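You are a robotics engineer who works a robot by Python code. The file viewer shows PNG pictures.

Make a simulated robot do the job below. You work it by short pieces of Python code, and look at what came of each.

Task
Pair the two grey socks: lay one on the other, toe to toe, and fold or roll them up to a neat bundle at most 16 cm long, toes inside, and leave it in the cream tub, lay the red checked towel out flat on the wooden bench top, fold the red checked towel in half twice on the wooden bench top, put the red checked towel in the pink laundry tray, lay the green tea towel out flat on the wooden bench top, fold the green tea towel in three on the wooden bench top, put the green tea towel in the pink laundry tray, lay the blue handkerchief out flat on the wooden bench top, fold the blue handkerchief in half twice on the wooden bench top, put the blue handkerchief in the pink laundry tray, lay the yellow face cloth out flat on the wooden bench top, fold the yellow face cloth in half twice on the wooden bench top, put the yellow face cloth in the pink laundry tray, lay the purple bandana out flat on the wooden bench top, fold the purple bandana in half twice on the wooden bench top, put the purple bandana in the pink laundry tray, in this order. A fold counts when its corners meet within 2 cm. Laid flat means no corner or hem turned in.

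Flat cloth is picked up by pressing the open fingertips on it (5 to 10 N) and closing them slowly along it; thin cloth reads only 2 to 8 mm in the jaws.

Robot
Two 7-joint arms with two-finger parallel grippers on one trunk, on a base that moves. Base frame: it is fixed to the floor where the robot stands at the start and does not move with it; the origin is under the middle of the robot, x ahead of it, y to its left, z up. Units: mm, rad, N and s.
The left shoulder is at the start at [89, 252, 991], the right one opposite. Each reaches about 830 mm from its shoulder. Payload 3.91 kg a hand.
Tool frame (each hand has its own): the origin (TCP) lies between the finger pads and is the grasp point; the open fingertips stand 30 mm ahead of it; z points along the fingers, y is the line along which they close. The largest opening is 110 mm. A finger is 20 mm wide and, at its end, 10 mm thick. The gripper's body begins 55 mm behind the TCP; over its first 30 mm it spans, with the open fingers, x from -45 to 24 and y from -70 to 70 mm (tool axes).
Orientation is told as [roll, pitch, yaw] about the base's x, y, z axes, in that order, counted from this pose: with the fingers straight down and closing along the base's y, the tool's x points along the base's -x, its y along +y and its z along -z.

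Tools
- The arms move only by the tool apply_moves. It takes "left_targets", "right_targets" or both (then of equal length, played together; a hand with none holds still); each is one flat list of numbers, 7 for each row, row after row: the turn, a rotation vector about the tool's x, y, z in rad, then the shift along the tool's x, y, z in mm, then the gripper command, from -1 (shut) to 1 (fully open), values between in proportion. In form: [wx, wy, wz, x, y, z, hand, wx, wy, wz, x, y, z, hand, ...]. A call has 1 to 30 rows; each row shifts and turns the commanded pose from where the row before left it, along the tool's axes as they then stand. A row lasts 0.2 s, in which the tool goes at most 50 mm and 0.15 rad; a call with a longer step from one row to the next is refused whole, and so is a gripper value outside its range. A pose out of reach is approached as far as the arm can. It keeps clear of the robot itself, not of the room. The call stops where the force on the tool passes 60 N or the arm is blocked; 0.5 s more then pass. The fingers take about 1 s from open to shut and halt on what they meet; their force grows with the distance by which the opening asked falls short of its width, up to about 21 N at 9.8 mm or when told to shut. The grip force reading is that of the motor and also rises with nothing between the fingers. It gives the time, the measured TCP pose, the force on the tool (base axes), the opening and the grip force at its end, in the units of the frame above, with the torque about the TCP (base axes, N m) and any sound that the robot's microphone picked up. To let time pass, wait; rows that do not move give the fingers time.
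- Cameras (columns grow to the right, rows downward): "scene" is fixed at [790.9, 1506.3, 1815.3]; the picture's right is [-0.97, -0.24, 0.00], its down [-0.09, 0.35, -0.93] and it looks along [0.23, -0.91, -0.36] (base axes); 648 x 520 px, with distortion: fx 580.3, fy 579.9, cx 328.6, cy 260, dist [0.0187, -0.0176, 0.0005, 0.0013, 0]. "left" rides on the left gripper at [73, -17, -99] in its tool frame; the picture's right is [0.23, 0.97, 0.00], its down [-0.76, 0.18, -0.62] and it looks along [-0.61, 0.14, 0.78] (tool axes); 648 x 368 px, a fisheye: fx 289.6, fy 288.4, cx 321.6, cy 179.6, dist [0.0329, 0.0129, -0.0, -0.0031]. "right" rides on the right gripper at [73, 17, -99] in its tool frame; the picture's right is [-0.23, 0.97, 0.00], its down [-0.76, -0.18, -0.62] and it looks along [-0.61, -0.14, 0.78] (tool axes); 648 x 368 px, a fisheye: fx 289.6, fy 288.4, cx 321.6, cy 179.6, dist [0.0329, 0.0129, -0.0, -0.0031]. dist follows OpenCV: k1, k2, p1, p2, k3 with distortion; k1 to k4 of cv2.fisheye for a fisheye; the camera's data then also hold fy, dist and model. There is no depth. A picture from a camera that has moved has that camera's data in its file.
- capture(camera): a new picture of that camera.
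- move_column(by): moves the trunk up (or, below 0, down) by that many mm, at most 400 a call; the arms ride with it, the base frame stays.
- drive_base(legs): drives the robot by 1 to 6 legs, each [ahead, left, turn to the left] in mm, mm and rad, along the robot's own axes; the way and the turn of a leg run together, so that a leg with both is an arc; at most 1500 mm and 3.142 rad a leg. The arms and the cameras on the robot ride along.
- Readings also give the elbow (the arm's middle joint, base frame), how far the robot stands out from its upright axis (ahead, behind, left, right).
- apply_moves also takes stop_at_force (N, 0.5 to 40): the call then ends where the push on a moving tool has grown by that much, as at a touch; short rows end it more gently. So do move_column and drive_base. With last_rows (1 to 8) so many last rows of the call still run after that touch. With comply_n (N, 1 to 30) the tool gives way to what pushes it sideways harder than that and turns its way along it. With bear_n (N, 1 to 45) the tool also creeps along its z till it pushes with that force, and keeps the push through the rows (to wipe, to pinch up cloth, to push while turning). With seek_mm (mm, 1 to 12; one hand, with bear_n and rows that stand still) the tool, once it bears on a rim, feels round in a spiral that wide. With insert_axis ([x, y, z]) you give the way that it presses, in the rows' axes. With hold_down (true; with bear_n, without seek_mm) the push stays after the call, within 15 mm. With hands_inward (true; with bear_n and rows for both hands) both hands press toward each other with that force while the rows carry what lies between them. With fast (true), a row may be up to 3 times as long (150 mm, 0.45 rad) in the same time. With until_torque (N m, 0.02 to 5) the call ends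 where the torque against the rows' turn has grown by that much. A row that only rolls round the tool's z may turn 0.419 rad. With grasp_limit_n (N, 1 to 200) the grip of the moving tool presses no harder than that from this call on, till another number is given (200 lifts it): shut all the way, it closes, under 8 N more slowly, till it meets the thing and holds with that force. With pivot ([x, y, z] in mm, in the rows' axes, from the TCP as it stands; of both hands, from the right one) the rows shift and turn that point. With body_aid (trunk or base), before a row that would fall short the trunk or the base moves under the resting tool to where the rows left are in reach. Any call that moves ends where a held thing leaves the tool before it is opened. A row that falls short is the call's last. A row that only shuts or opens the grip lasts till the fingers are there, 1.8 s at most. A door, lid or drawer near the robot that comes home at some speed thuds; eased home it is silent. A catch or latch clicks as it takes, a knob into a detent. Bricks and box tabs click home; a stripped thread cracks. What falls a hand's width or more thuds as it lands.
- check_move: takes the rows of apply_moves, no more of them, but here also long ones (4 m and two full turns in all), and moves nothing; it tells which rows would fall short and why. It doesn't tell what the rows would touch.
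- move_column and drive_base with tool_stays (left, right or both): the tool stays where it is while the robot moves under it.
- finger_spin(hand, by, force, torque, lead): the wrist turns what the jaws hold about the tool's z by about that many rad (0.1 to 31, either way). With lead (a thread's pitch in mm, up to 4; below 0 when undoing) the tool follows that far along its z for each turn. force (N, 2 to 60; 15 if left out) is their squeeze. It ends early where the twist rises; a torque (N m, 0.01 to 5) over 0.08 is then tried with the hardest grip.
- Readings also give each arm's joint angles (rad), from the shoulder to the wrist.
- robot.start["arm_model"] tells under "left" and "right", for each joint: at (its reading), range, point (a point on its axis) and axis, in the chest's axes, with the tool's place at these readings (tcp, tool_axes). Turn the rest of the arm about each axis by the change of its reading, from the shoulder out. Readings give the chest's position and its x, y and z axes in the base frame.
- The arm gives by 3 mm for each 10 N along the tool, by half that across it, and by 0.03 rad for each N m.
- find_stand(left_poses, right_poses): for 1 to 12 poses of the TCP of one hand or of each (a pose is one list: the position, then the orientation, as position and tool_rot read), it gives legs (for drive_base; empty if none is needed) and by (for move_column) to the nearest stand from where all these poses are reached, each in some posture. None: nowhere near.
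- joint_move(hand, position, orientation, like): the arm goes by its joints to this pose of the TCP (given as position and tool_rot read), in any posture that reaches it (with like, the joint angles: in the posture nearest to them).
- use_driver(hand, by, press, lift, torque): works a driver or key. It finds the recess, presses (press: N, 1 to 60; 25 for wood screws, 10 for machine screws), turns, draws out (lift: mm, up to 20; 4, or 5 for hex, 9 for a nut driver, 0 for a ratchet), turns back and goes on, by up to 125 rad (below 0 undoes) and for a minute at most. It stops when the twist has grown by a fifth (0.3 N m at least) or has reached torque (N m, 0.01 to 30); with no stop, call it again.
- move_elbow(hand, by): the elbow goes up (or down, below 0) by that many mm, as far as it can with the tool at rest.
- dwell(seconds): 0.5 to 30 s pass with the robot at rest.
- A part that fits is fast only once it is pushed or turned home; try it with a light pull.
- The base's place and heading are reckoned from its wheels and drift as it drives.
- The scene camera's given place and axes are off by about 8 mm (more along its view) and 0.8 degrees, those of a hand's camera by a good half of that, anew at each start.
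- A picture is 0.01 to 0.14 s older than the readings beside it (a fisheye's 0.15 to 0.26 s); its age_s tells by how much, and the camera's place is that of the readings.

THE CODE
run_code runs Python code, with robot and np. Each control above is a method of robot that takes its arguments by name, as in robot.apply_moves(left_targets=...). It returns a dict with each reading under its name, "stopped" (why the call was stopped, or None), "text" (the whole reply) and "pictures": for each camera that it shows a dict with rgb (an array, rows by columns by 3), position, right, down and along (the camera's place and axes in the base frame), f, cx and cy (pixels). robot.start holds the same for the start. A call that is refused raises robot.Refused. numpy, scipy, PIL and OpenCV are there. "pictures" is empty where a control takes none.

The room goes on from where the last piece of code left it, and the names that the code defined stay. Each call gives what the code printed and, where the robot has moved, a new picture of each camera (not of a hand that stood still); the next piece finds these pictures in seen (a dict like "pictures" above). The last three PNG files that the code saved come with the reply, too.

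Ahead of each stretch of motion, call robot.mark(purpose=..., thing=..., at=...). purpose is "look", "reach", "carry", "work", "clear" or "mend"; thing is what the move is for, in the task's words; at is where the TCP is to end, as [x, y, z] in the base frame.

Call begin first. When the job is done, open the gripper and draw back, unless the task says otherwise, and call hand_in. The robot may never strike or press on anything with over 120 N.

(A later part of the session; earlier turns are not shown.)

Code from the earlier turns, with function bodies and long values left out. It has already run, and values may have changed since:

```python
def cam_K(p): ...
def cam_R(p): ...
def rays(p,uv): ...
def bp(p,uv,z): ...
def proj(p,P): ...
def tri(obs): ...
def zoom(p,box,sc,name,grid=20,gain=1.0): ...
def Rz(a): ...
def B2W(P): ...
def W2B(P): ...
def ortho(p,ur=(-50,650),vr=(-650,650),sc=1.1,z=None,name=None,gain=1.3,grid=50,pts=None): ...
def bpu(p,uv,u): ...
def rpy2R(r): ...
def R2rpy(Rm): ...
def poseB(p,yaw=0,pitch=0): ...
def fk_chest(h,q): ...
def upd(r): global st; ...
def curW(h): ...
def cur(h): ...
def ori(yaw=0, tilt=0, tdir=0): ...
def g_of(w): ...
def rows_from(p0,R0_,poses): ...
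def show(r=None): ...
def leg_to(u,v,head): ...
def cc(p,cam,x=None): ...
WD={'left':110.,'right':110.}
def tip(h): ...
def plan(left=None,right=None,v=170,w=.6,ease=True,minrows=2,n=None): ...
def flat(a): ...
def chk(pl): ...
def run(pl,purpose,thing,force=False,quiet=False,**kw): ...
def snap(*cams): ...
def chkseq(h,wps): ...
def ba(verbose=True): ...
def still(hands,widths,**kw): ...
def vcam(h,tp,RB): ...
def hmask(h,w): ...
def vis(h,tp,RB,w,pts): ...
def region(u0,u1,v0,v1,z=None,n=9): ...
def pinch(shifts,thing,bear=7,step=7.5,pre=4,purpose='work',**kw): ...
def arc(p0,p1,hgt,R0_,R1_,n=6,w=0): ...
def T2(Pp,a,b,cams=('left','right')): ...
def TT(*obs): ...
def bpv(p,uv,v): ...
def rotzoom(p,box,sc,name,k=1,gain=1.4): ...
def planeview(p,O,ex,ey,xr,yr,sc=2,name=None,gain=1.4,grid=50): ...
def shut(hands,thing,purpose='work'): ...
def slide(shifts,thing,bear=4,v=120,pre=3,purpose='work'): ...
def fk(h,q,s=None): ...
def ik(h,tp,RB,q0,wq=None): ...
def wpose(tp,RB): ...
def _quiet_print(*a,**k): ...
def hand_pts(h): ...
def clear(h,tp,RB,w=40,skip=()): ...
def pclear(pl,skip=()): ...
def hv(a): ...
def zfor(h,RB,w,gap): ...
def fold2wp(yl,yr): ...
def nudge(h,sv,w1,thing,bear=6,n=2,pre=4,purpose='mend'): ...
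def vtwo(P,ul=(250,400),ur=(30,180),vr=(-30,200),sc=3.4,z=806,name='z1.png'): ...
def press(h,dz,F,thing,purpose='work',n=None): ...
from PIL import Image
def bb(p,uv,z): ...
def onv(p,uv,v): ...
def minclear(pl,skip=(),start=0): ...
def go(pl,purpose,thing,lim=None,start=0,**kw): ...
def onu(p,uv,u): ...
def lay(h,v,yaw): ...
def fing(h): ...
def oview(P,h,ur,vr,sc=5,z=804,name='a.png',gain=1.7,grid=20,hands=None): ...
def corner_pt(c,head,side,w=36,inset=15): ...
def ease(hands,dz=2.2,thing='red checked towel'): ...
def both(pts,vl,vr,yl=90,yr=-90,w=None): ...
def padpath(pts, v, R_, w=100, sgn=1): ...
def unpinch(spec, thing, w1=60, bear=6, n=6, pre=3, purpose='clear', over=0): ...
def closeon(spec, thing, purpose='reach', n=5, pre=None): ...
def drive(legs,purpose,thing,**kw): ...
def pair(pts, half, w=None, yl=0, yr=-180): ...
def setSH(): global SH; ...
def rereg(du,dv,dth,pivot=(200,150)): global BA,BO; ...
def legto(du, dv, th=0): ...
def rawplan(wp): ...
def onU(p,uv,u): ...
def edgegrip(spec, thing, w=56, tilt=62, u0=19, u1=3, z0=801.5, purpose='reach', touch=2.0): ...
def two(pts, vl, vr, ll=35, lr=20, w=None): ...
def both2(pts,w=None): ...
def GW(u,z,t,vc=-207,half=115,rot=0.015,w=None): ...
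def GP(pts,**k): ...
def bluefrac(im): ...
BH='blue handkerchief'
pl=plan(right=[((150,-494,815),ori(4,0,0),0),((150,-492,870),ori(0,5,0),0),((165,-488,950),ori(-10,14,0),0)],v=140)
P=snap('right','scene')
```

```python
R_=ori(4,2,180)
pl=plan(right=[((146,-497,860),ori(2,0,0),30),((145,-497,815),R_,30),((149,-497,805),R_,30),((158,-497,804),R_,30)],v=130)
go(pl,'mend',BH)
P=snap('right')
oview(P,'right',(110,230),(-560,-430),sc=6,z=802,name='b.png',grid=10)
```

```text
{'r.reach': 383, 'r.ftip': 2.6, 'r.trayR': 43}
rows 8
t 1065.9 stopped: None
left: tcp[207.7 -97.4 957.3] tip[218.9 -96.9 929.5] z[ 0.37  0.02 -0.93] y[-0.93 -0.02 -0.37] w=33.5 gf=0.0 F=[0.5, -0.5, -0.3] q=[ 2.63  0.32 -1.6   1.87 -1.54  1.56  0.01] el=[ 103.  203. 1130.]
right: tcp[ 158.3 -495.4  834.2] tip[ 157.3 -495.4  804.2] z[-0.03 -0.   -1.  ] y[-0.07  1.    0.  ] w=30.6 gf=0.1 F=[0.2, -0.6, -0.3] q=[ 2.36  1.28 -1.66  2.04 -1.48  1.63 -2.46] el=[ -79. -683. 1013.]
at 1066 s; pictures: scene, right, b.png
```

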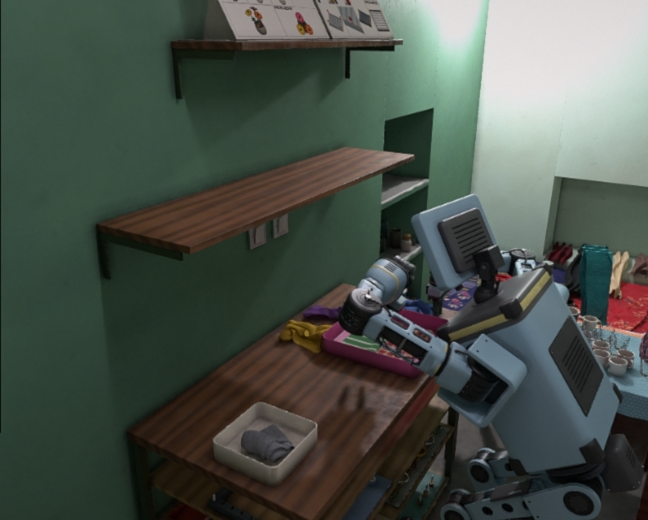

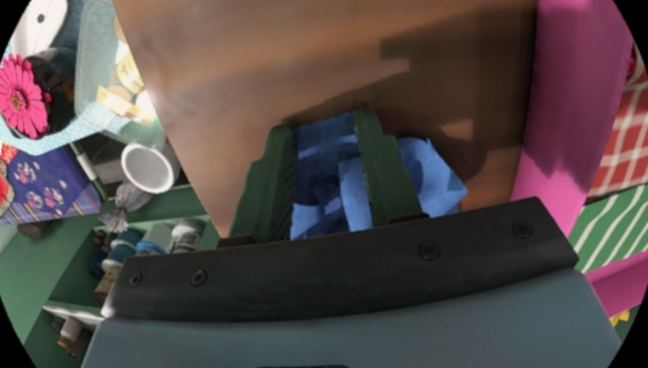

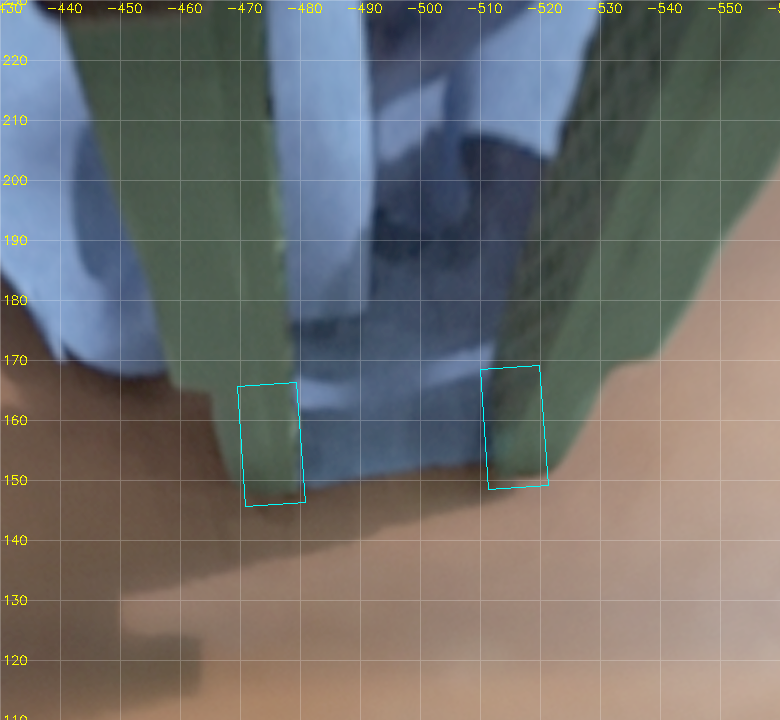

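```python
def pinch2(shifts,thing,first=None,bear=7,step=5,pre=4,purpose='work',**kw):
    a={};n=int(np.ceil(max(WD[h] for h in shifts)/step))
    for h,sv in shifts.items():
        Rm=cur(h)[1];w0=WD[h];d=Rm.T@np.array(sv,float)/n;f=Rm.T@np.array((first or {}).get(h,(0,0,0)),float)
        rows=[[0,0,0,*f,g_of(w0)]]+[[0]*6+[g_of(w0)]]*(pre-1)+[[0,0,0,*d,g_of(w0*(1-(i+1)/n))] for i in range(n)]+[[0]*6+[-1]]
        a[h+'_targets']=flat(rows);WD[h]=0.
    h=next(iter(shifts));robot.mark(purpose=purpose,thing=thing,at=flat(B2W(cur(h)[0]+np.array(shifts[h]))))
    r=upd(robot.apply_moves(**a,bear_n=bear,**kw))
    extra=[l for l in r['text'].split('\n') if not any(l.startswith(x) for x in('time_s','left_','right_','trunk','robot x','stands','chest','left joints','right joints'))]
    if extra: print(extra)
    show();return r
pinch2({'right':(0,0,0)},BH,first={'right':(3.5,-1,0)},bear=7,step=5,pre=4,purpose='mend')
P=snap('right')
zoom(P['right'],(240,70,440,250),5,'a.png',gain=1.6,grid=10)
```

```text
t 1069.4 stopped: None
left: tcp[207.5 -97.2 957.4] tip[218.7 -96.8 929.6] z[ 0.37  0.02 -0.93] y[-0.93 -0.02 -0.37] w=33.5 gf=0.0 F=[0.1, 0.0, 0.8] q=[ 2.63  0.32 -1.6   1.87 -1.54  1.56  0.01] el=[ 103.  203. 1130.]
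right: tcp[ 162.8 -497.3  831.7] tip[ 161.7 -497.5  801.7] z[-0.04 -0.01 -1.  ] y[-0.07  1.   -0.  ] w=0.0 gf=17.0 F=[0.0, -1.1, 7.1] q=[ 2.35  1.27 -1.66  2.02 -1.49  1.63 -2.47] el=[ -76. -683. 1010.]
at 1069 s; pictures: scene, right, a.png
```

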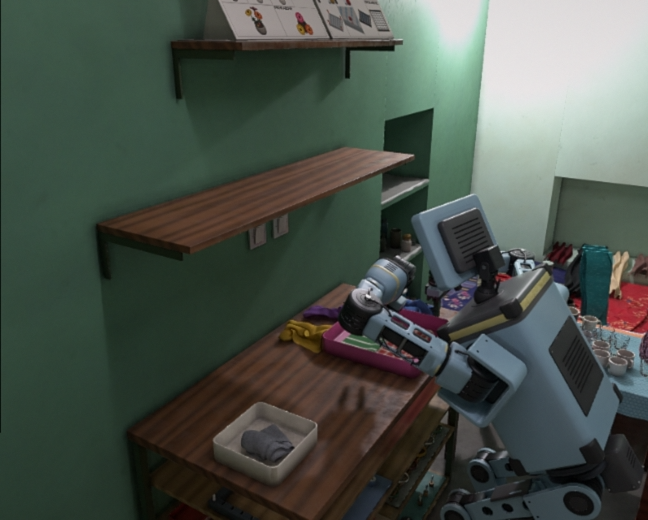

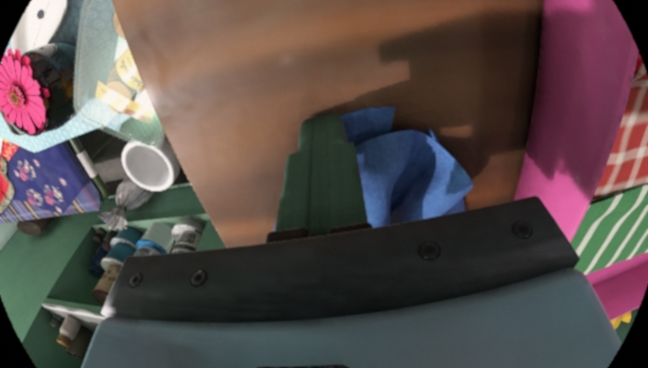

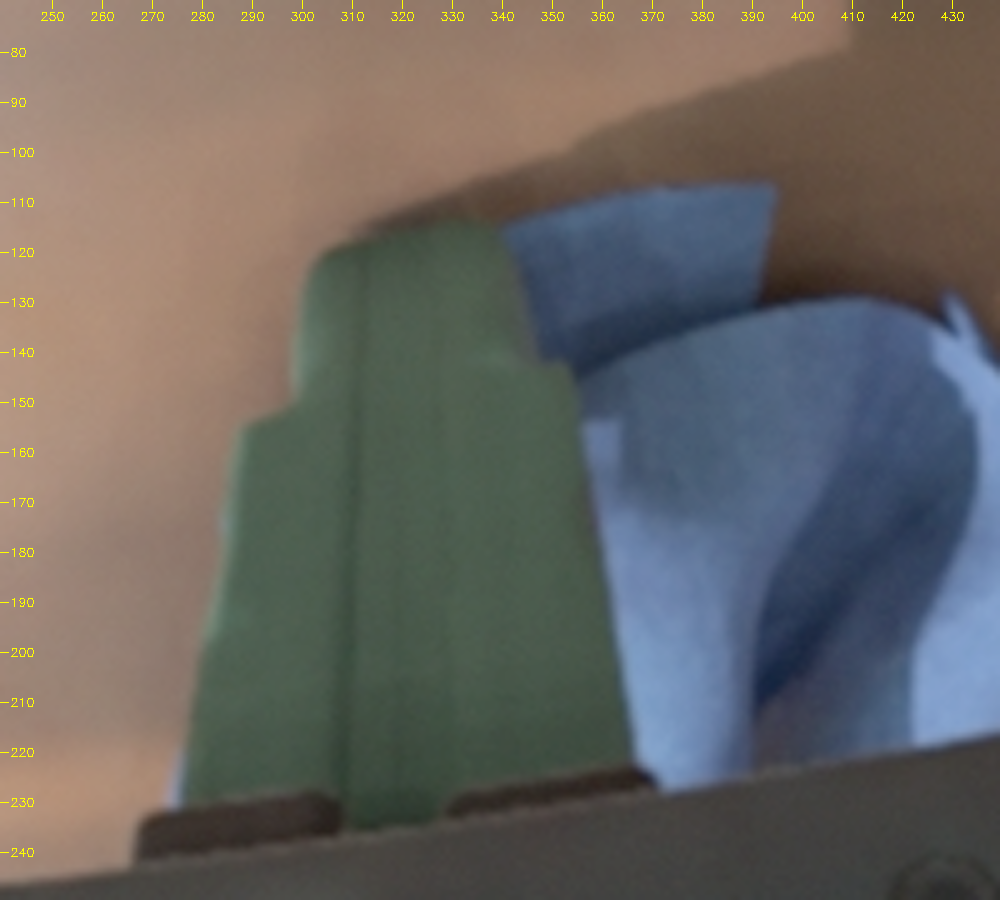

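```python
pl=plan(right=[((161,-497,812),None,0),((158,-497,850),None,0)],v=110)
go(pl,'carry',BH)
P=snap('right')
zoom(P['right'],(220,20,460,250),4,'a.png',gain=1.6,grid=10)
```

```text
{'r.reach': 389, 'r.ftip': 6.6, 'r.trayR': 45}
rows 4
t 1070.6 stopped: None
left: tcp[207.7 -97.5 957.3] tip[219.  -97.  929.5] z[ 0.37  0.02 -0.93] y[-0.93 -0.02 -0.37] w=33.5 gf=0.0 F=[1.1, -0.5, -0.1] q=[ 2.63  0.32 -1.6   1.87 -1.54  1.56  0.01] el=[ 103.  203. 1130.]
right: tcp[ 158.3 -495.3  877.7] tip[ 157.2 -495.5  847.7] z[-0.04 -0.01 -1.  ] y[-0.07  1.   -0.  ] w=0.0 gf=16.5 F=[0.0, -0.7, 0.4] q=[ 2.41  1.26 -1.59  2.01 -1.41  1.74 -2.46] el=[ -78. -679. 1022.]
at 1071 s; pictures: scene, right, a.png
```

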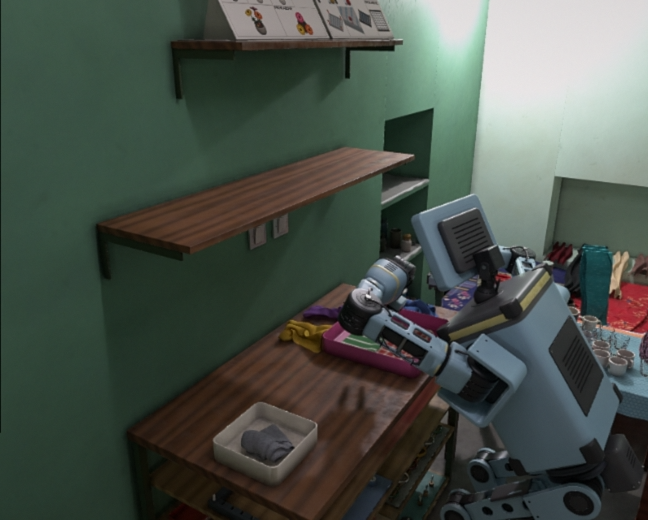

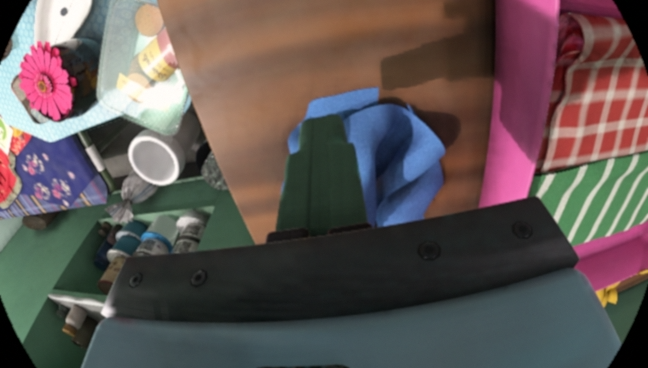

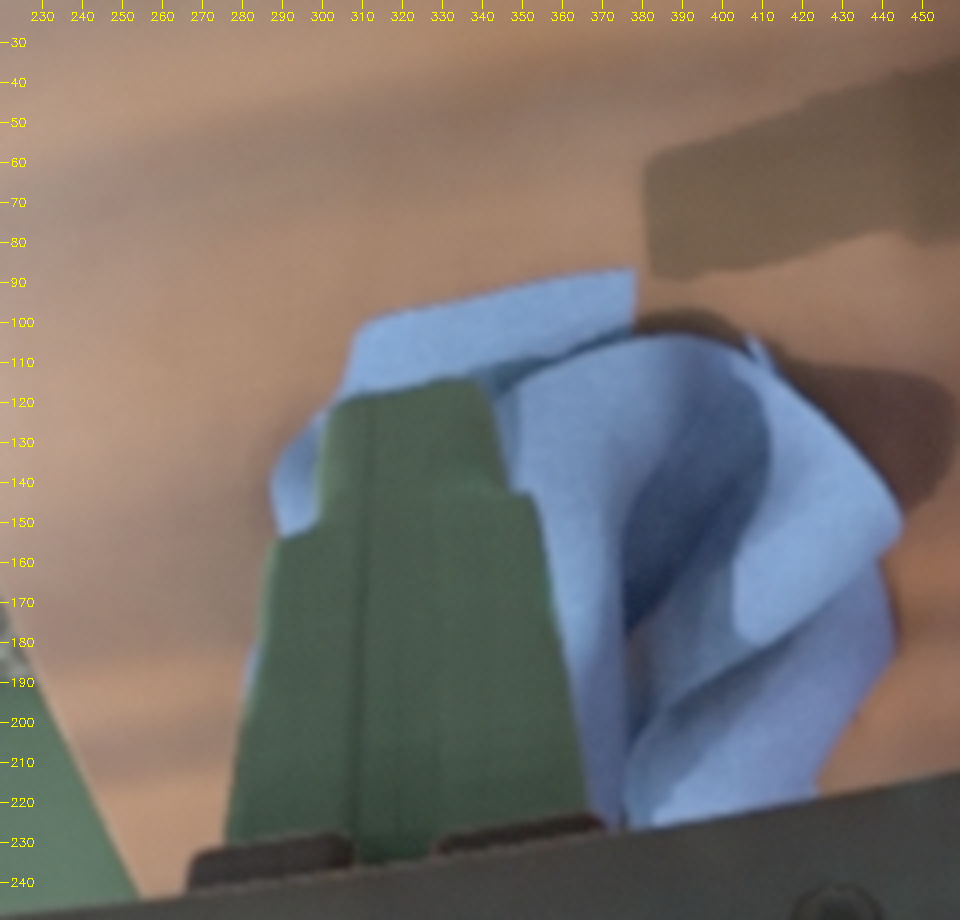

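```python
oview(P,'right',(110,230),(-560,-410),sc=6,z=802,name='b.png',grid=10)
```

```text
at 1071 s; pictures: b.png
```

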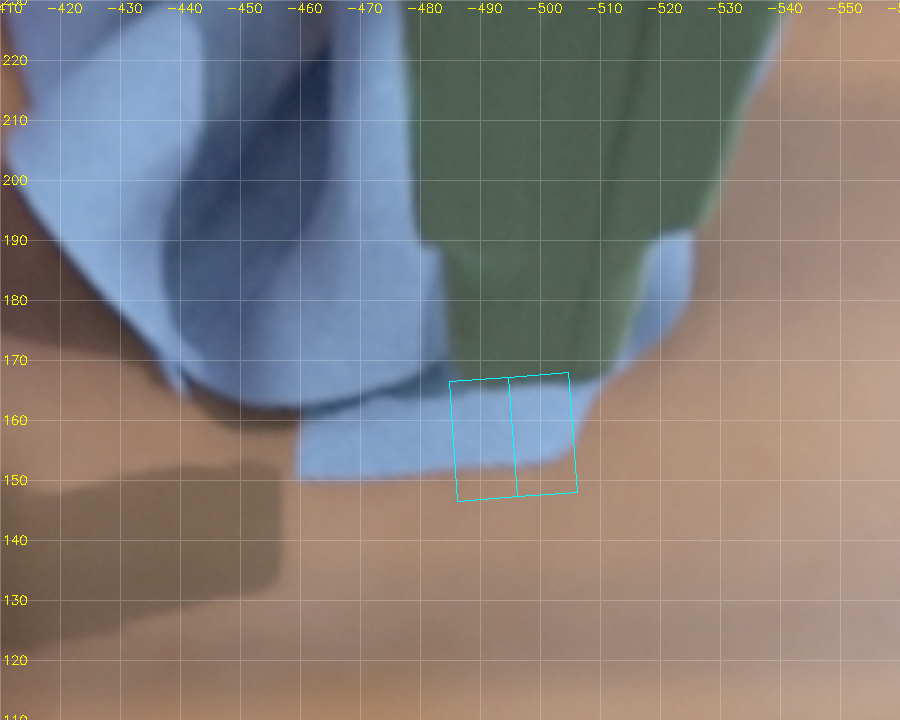

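```python
R_=ori(2,1,180)
pl=plan(right=[((152,-482,818),R_,0),((153,-481,806),R_,0),((161,-481,804),R_,0)],v=110)
go(pl,'mend',BH)
slide({'right':(-72,22,0)},BH,bear=4,v=90,pre=3,purpose='mend')
P=snap('right')
Image.fromarray(P['right']['rgb']).resize((1296,736)).save('a.png')
oview(P,'right',(40,230),(-560,-390),sc=5,z=802,name='b.png',grid=10)
```

```text
{'r.reach': 382, 'r.ftip': 2.8, 'r.trayR': 34}
rows 4
t 1071.9 stopped: None
left: tcp[207.6 -97.4 957.3] tip[218.8 -97.  929.5] z[ 0.37  0.02 -0.93] y[-0.93 -0.02 -0.37] w=33.5 gf=0.0 F=[0.1, -0.1, 1.0] q=[ 2.63  0.32 -1.6   1.87 -1.54  1.56  0.01] el=[ 103.  203. 1130.]
right: tcp[ 161.4 -482.2  833.1] tip[ 160.8 -481.9  803.1] z[-0.02  0.01 -1.  ] y[-0.03  1.    0.01] w=0.0 gf=16.7 F=[0.4, 0.2, -0.1] q=[ 2.31  1.26 -1.61  2.05 -1.49  1.62 -2.39] el=[ -73. -679. 1007.]
t 1074.2 stopped: None
left: tcp[207.8 -97.3 957.2] tip[219.  -96.8 929.4] z[ 0.37  0.02 -0.93] y[-0.93 -0.02 -0.37] w=33.5 gf=0.0 F=[0.5, -0.3, 0.3] q=[ 2.63  0.32 -1.6   1.87 -1.54  1.56  0.01] el=[ 103.  203. 1130.]
right: tcp[  90.7 -461.5  831.2] tip[  90.3 -461.3  801.2] z[-0.01  0.01 -1.  ] y[-0.03  1.    0.01] w=0.0 gf=16.6 F=[1.8, 0.1, 4.3] q=[ 2.3   1.38 -1.57  2.33 -1.48  1.62 -2.23] el=[-112. -692. 1003.]
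at 1074 s; pictures: scene, right, a.png, b.png
```

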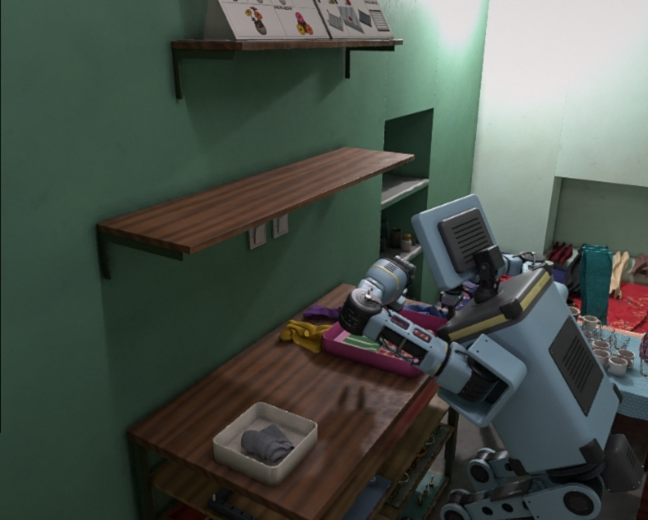

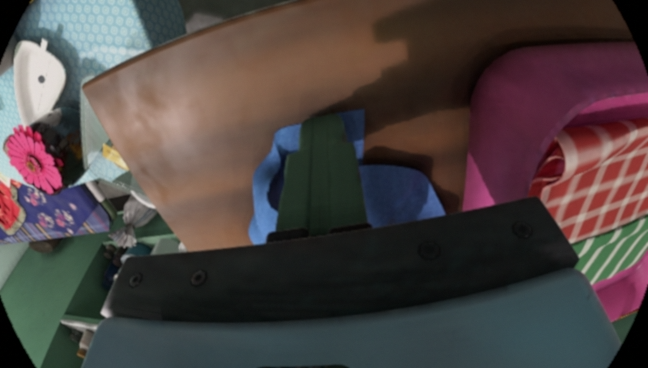

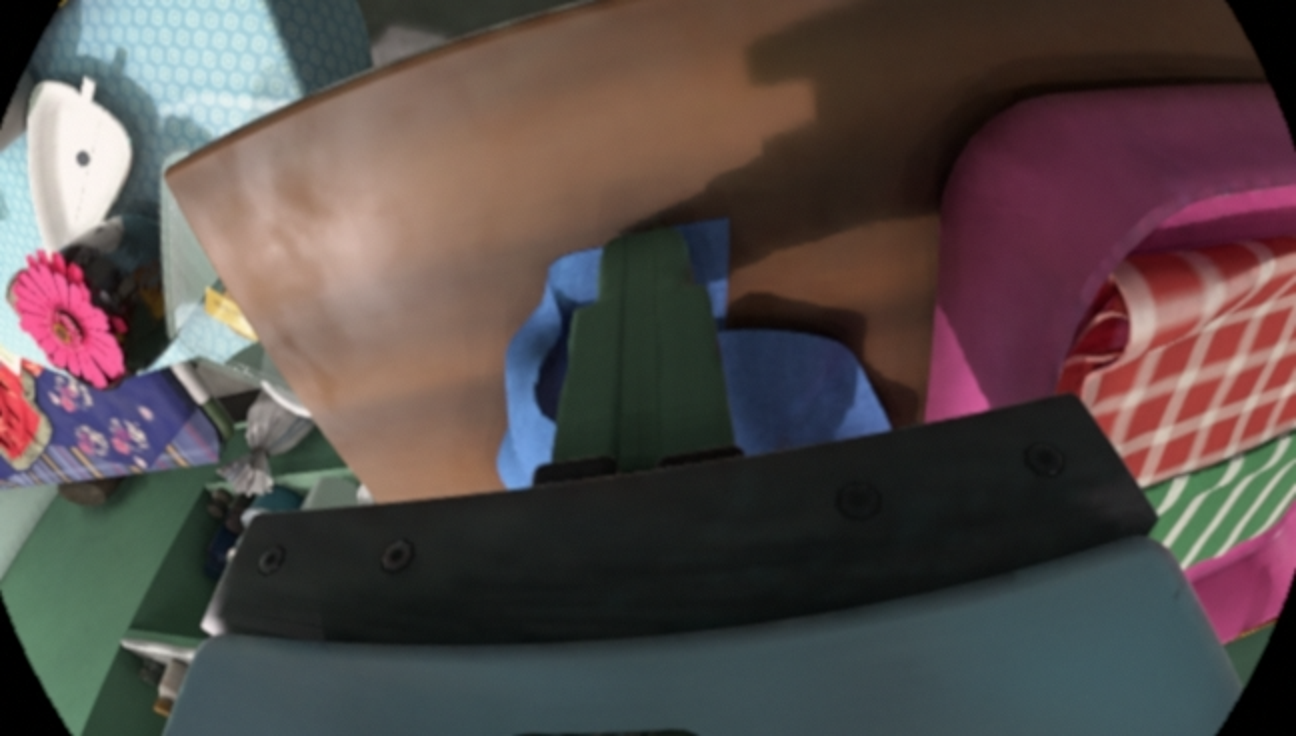

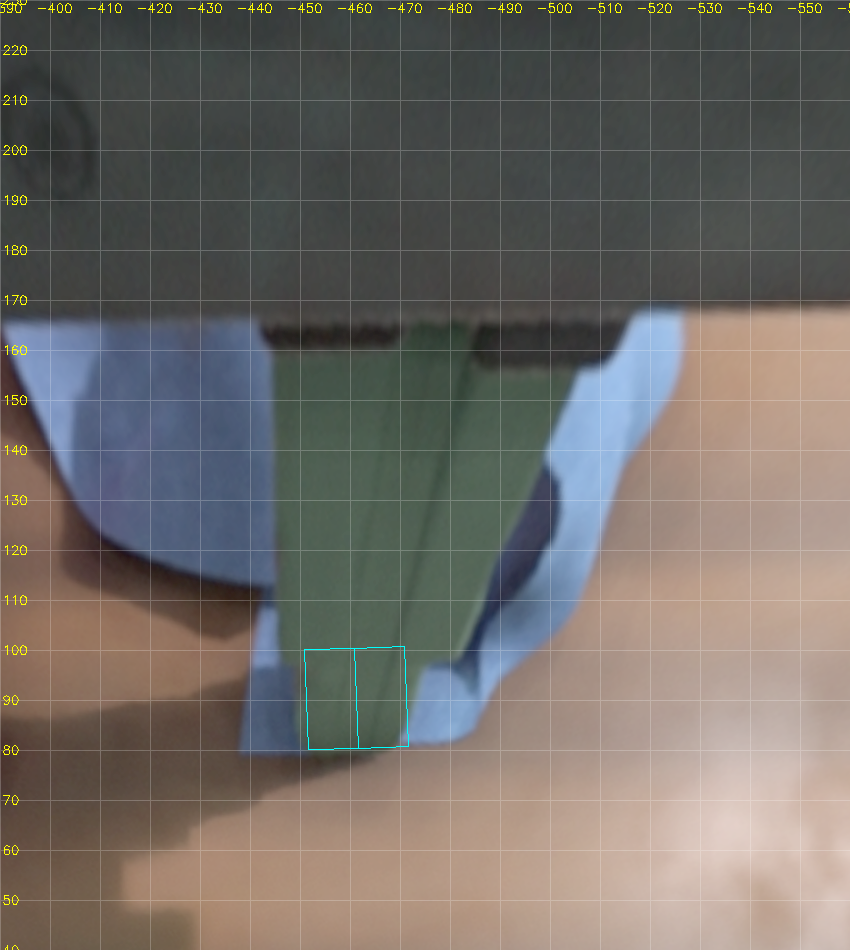

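```python
pl=plan(right=[((91,-461,815),ori(0,0,0),0),((98,-462,850),ori(-50,0,0),10),((108,-464,850),ori(-128,0,0),28)],v=110,w=1.0)
go(pl,'reach',BH)
P=snap('right')
Image.fromarray(P['right']['rgb']).resize((1296,736)).save('a.png')
oview(P,'right',(40,230),(-560,-390),sc=5,z=802,name='b.png',grid=10)
```

```text
{'r.trayN': 40, 'r.trayR': 32, 'r.reach': 326, 'r.ftip': 4.9}
rows 18
t 1078.2 stopped: None
left: tcp[207.6 -97.5 957.4] tip[218.9 -97.1 929.6] z[ 0.37  0.02 -0.93] y[-0.93 -0.02 -0.37] w=33.5 gf=0.0 F=[-0.8, 0.0, 0.0] q=[ 2.62  0.32 -1.6   1.87 -1.54  1.56  0.01] el=[ 103.  203. 1130.]
right: tcp[ 107.7 -463.5  878.9] tip[ 107.5 -463.6  848.9] z[-0.01 -0.   -1.  ] y[ 0.79 -0.62 -0.  ] w=27.5 gf=0.0 F=[0.1, 0.4, -0.2] q=[ 2.41  1.33 -1.55  2.25 -1.38  1.72  0.02] el=[ -95. -688. 1021.]
at 1078 s; pictures: scene, right, a.png, b.png
```

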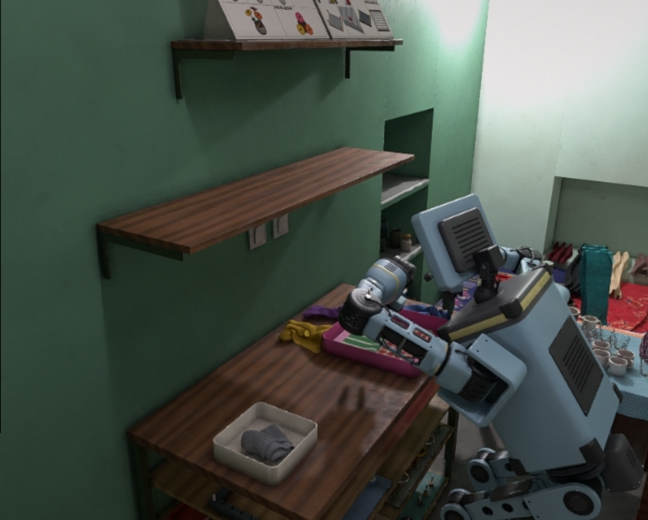

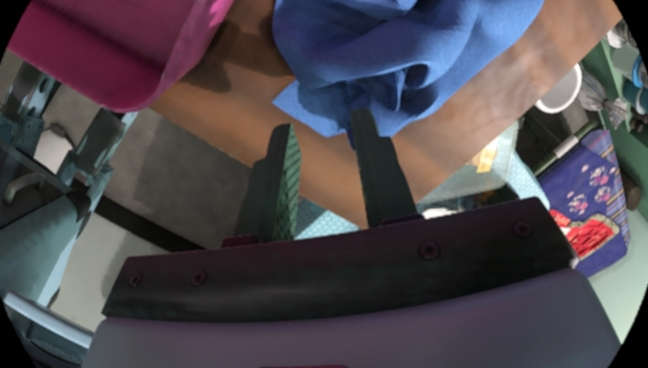

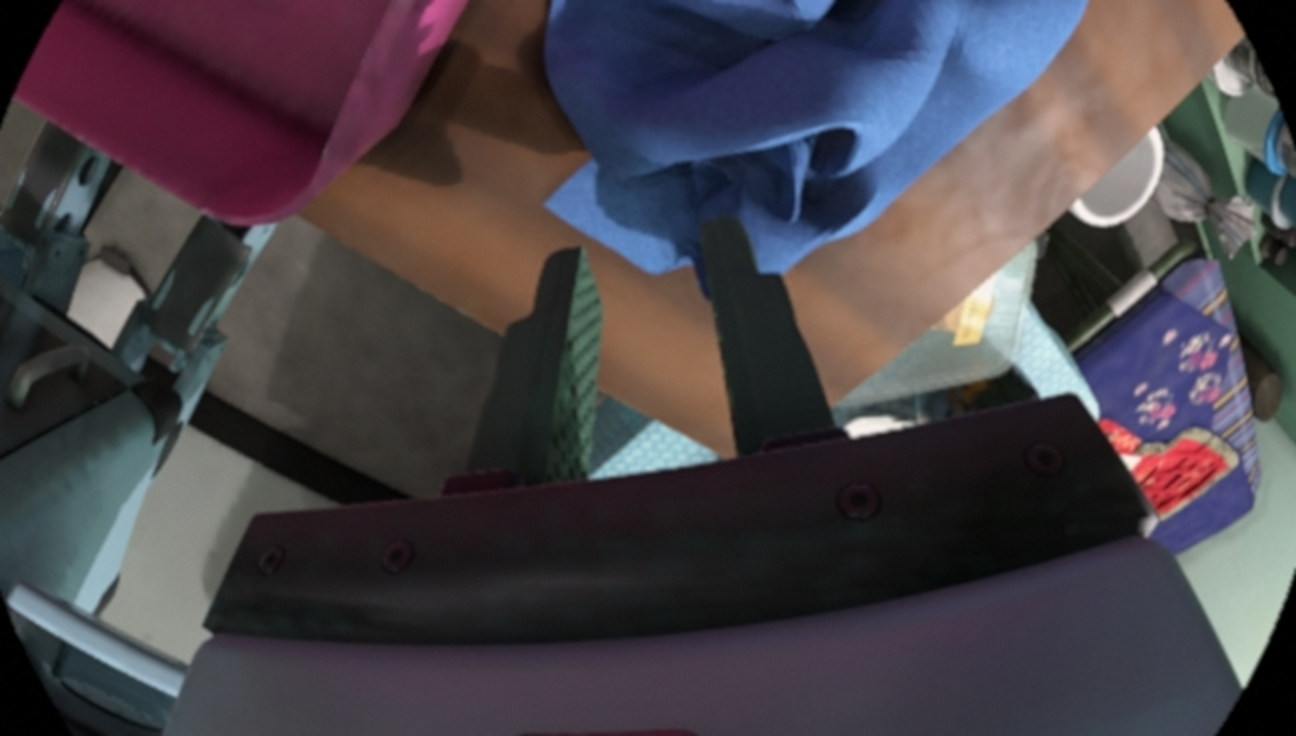

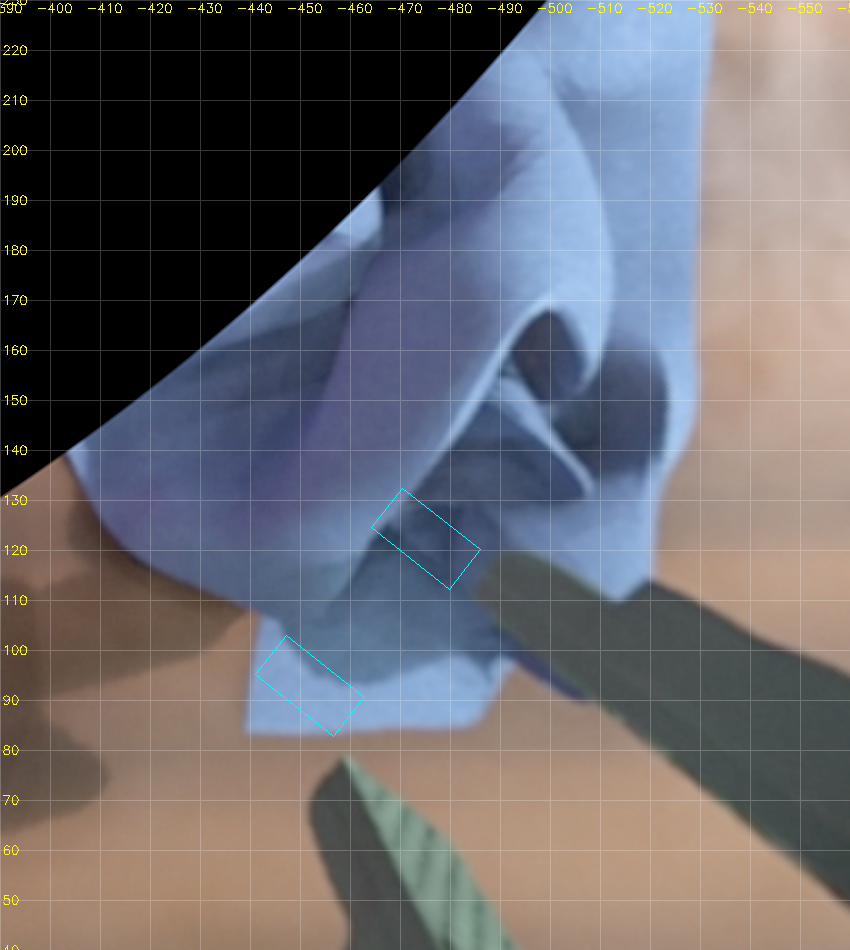

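```python
R_=ori(-130,0,0)
pl=plan(right=[((107,-467,822),R_,27),((109,-467,805),R_,27)],v=100)
go(pl,'reach',BH)
pinch2({'right':(0,0,0)},BH,bear=8,step=4.5,pre=5,purpose='reach')
P=snap('right')
zoom(P['right'],(220,20,460,250),4,'a.png',gain=1.8,grid=10)
```

```text
{'r.reach': 324, 'r.ftip': 4.0, 'r.trayN': 43, 'r.trayR': 33}
rows 4
t 1079.4 stopped: None
left: tcp[207.7 -97.4 957.2] tip[218.9 -96.9 929.4] z[ 0.37  0.02 -0.93] y[-0.93 -0.02 -0.37] w=33.5 gf=0.0 F=[-0.1, 0.1, -0.1] q=[ 2.62  0.32 -1.6   1.87 -1.54  1.56  0.01] el=[ 103.  203. 1130.]
right: tcp[ 109.5 -467.4  834.8] tip[ 109.3 -467.3  804.8] z[-0.01  0.   -1.  ] y[ 0.77 -0.64 -0.01] w=27.5 gf=0.1 F=[0.3, 0.1, -0.4] q=[ 2.31  1.35 -1.59  2.26 -1.49  1.63  0.03] el=[-105. -687. 1005.]
t 1083.0 stopped: None
left: tcp[207.5 -97.2 957.4] tip[218.7 -96.8 929.6] z[ 0.37  0.02 -0.93] y[-0.93 -0.02 -0.37] w=33.5 gf=0.1 F=[-0.1, 0.9, 0.4] q=[ 2.62  0.32 -1.6   1.87 -1.54  1.56  0.01] el=[ 103.  203. 1130.]
right: tcp[ 111.5 -467.7  832.4] tip[ 111.7 -467.9  802.4] z[ 0. -0. -1.] y[ 0.77 -0.64  0.01] w=0.0 gf=14.9 F=[1.3, -1.8, 9.4] q=[ 2.3   1.35 -1.59  2.27 -1.51  1.62  0.03] el=[-102. -692. 1004.]
at 1083 s; pictures: scene, right, a.png
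```

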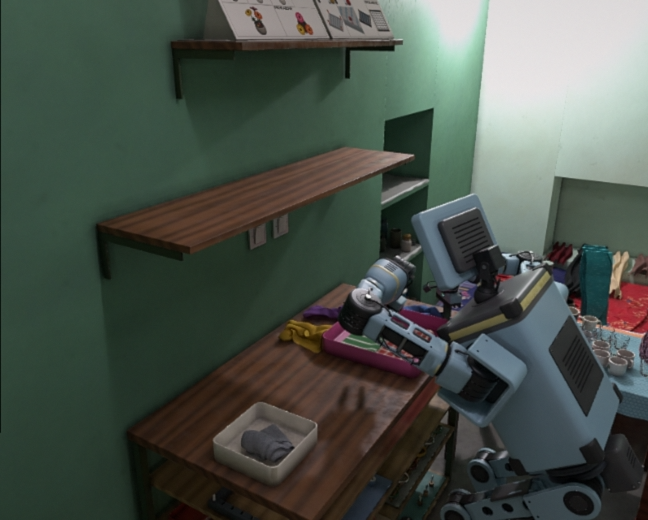

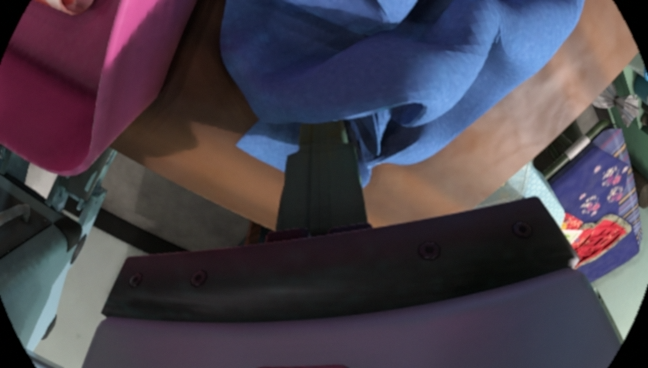

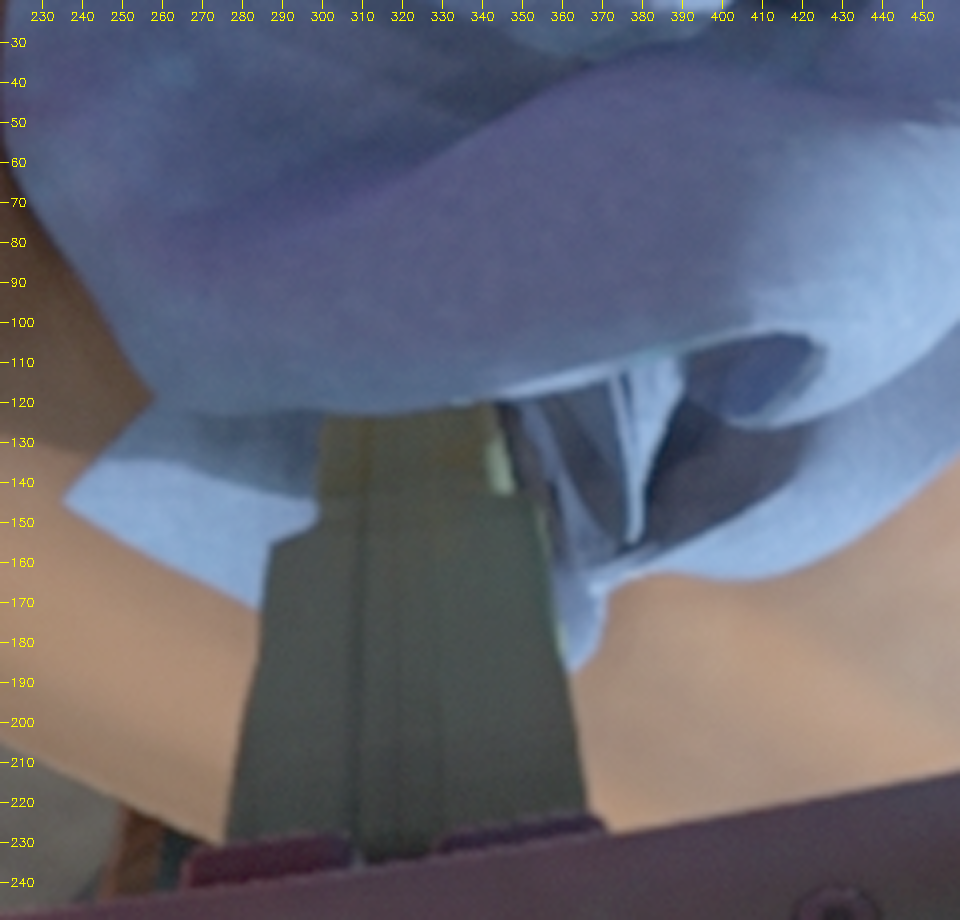

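```python
print(bb(cc(P['right'],'right'),(236,145),802))
R_=ori(-155,0,0)
pl=plan(right=[((110,-468,822),ori(-134,0,0),6),((107,-478,842),ori(-148,0,0),45),((108,-485,832),R_,60),((109,-486,806),R_,60)],v=90,w=.8)
go(pl,'mend',BH)
P=snap('right')
Image.fromarray(P['right']['rgb']).resize((1296,736)).save('a.png')
oview(P,'right',(40,230),(-560,-390),sc=5,z=802,name='b.png',grid=10)
```

```text
[  76. -434.  802.]
{'r.trayN': 46, 'r.trayR': 35, 'r.reach': 328, 'r.ftip': 5.0}
rows 7
t 1084.7 stopped: None
left: tcp[207.7 -97.4 957.2] tip[218.9 -96.9 929.4] z[ 0.37  0.02 -0.93] y[-0.93 -0.02 -0.37] w=33.5 gf=0.0 F=[-1.4, -0.1, 0.0] q=[ 2.62  0.32 -1.6   1.87 -1.54  1.56  0.01] el=[ 103.  203. 1130.]
right: tcp[ 107.  -484.6  832.6] tip[ 106.9 -484.4  802.6] z[-0.  0. -1.] y[ 0.42 -0.91 -0.  ] w=59.5 gf=0.1 F=[-0.1, -0.3, 0.6] q=[ 2.27  1.4  -1.55  2.26 -1.5   1.63  0.41] el=[-119. -696. 1000.]
at 1085 s; pictures: scene, right, a.png, b.png
```

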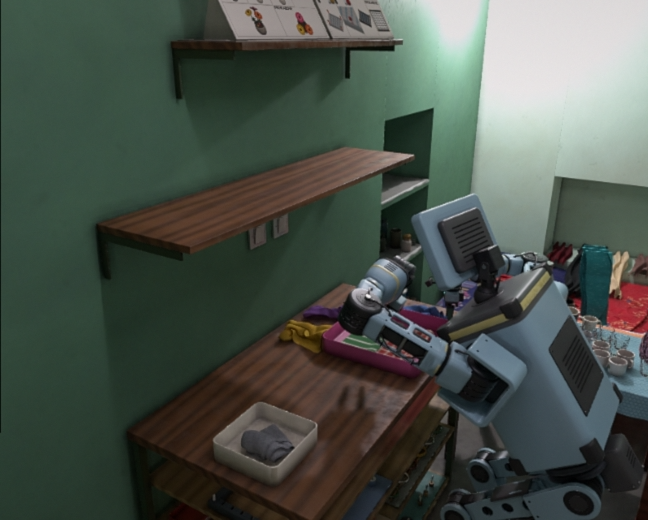

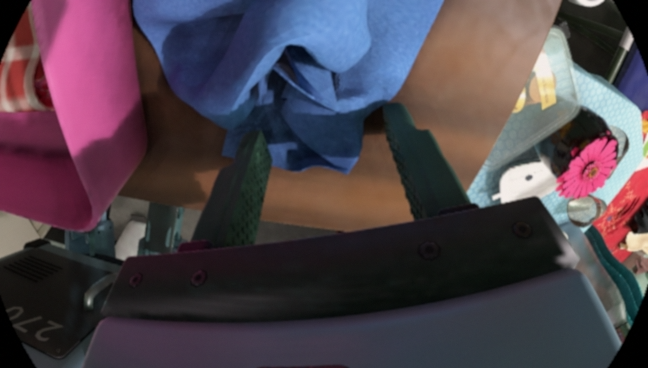

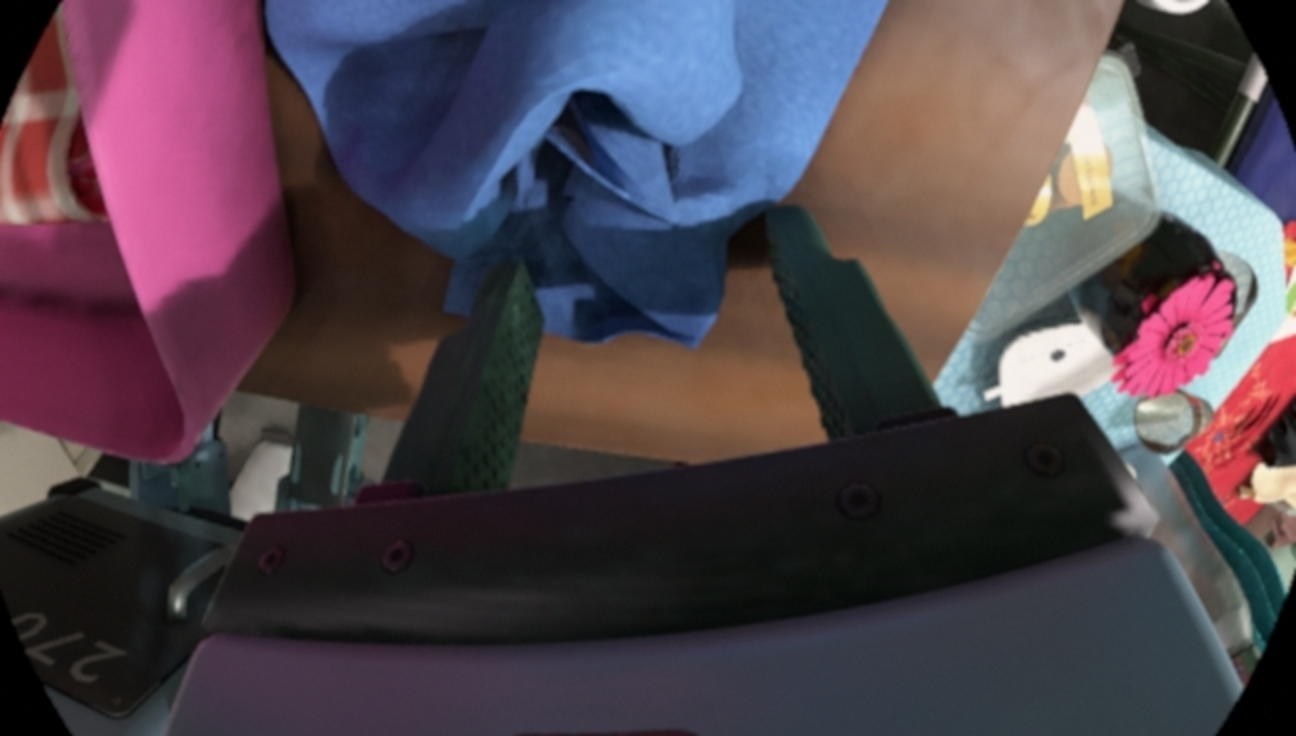

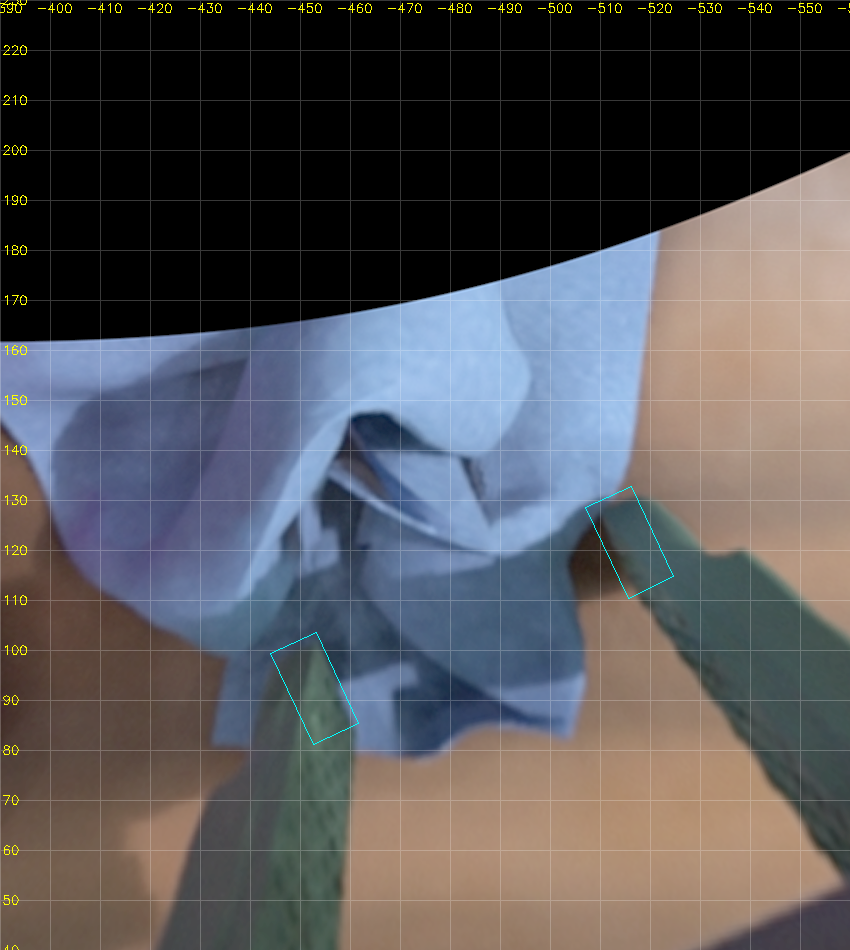

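```python
pinch2({'right':(-11,24,0)},BH,bear=6,step=7,pre=3,purpose='reach')
P=snap('right')
zoom(P['right'],(220,20,460,250),4,'a.png',gain=1.8,grid=10)
```

```text
t 1087.7 stopped: None
left: tcp[207.7 -97.3 957.2] tip[218.9 -96.8 929.4] z[ 0.37  0.02 -0.93] y[-0.93 -0.02 -0.37] w=33.5 gf=0.1 F=[-0.6, -0.2, -0.1] q=[ 2.62  0.32 -1.6   1.87 -1.54  1.56  0.01] el=[ 103.  203. 1130.]
right: tcp[  97.  -460.5  833.1] tip[  97.1 -460.5  803.1] z[ 0. -0. -1.] y[ 0.42 -0.91  0.  ] w=8.4 gf=2.5 F=[2.0, 0.0, 4.3] q=[ 2.26  1.37 -1.54  2.32 -1.5   1.63  0.5 ] el=[-110. -691. 1001.]
at 1088 s; pictures: scene, right, a.png
```

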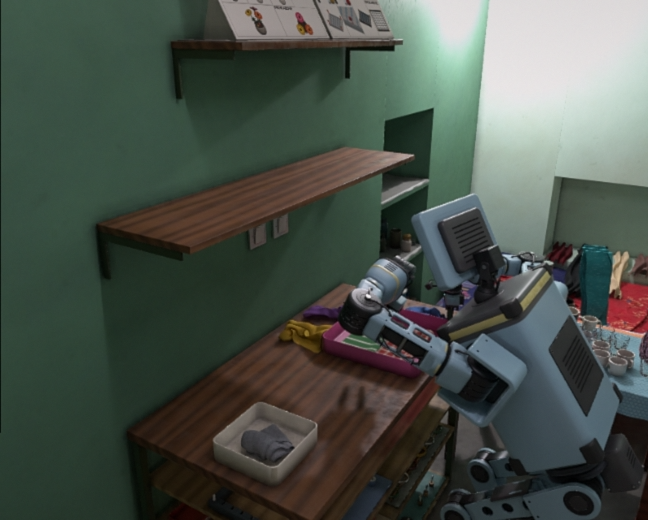

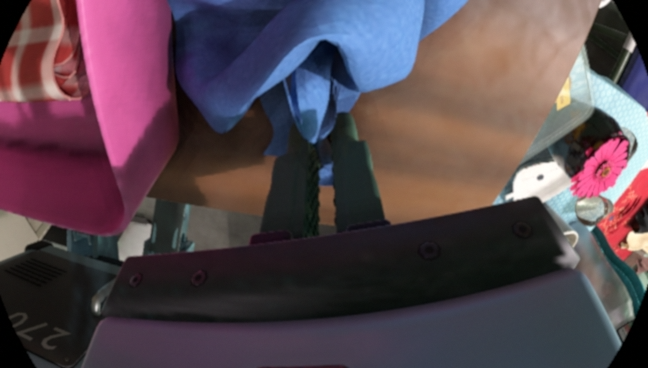

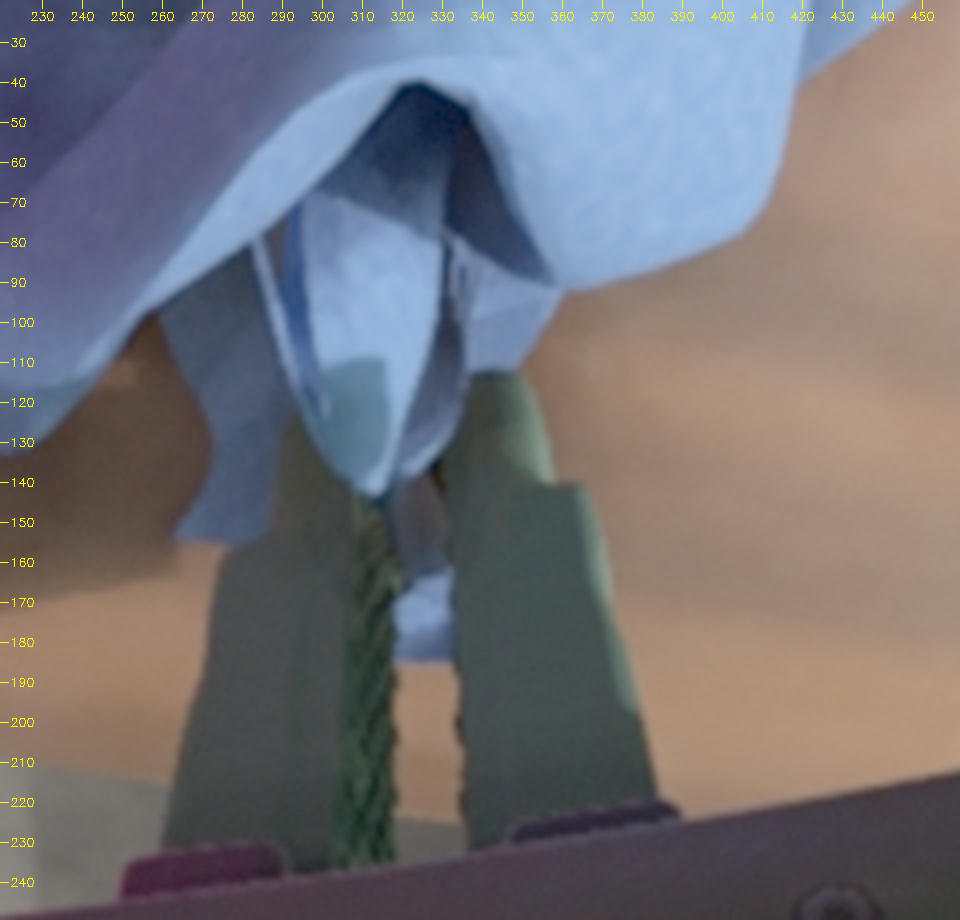

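```python
pl=plan(right=[((98,-461,815),ori(-155,0,0),0),((112,-465,870),ori(-145,4,0),0),((140,-470,950),ori(-125,15,0),0)],v=130)
go(pl,'carry',BH)
P=snap('right','scene')
Image.fromarray(P['right']['rgb']).resize((1296,736)).save('a.png')
```

```text
{'r.trayN': 40, 'r.trayR': 36, 'r.reach': 340, 'r.ftip': 8.9}
rows 8
t 1089.7 stopped: None
left: tcp[207.7 -97.5 957.3] tip[219.  -97.  929.5] z[ 0.37  0.02 -0.93] y[-0.93 -0.02 -0.37] w=33.5 gf=0.1 F=[0.1, 0.4, 0.2] q=[ 2.63  0.32 -1.6   1.87 -1.54  1.56  0.01] el=[ 103.  203. 1130.]
right: tcp[ 132.4 -470.1  975.6] tip[ 140.1 -470.   946.6] z[ 0.25  0.   -0.97] y[ 0.79 -0.57  0.21] w=2.6 gf=16.5 F=[-0.1, -0.1, 0.3] q=[ 2.5   1.32 -1.32  2.21 -1.38  1.79 -0.06] el=[ -96. -687. 1032.]
at 1090 s; pictures: scene, right, a.png
```

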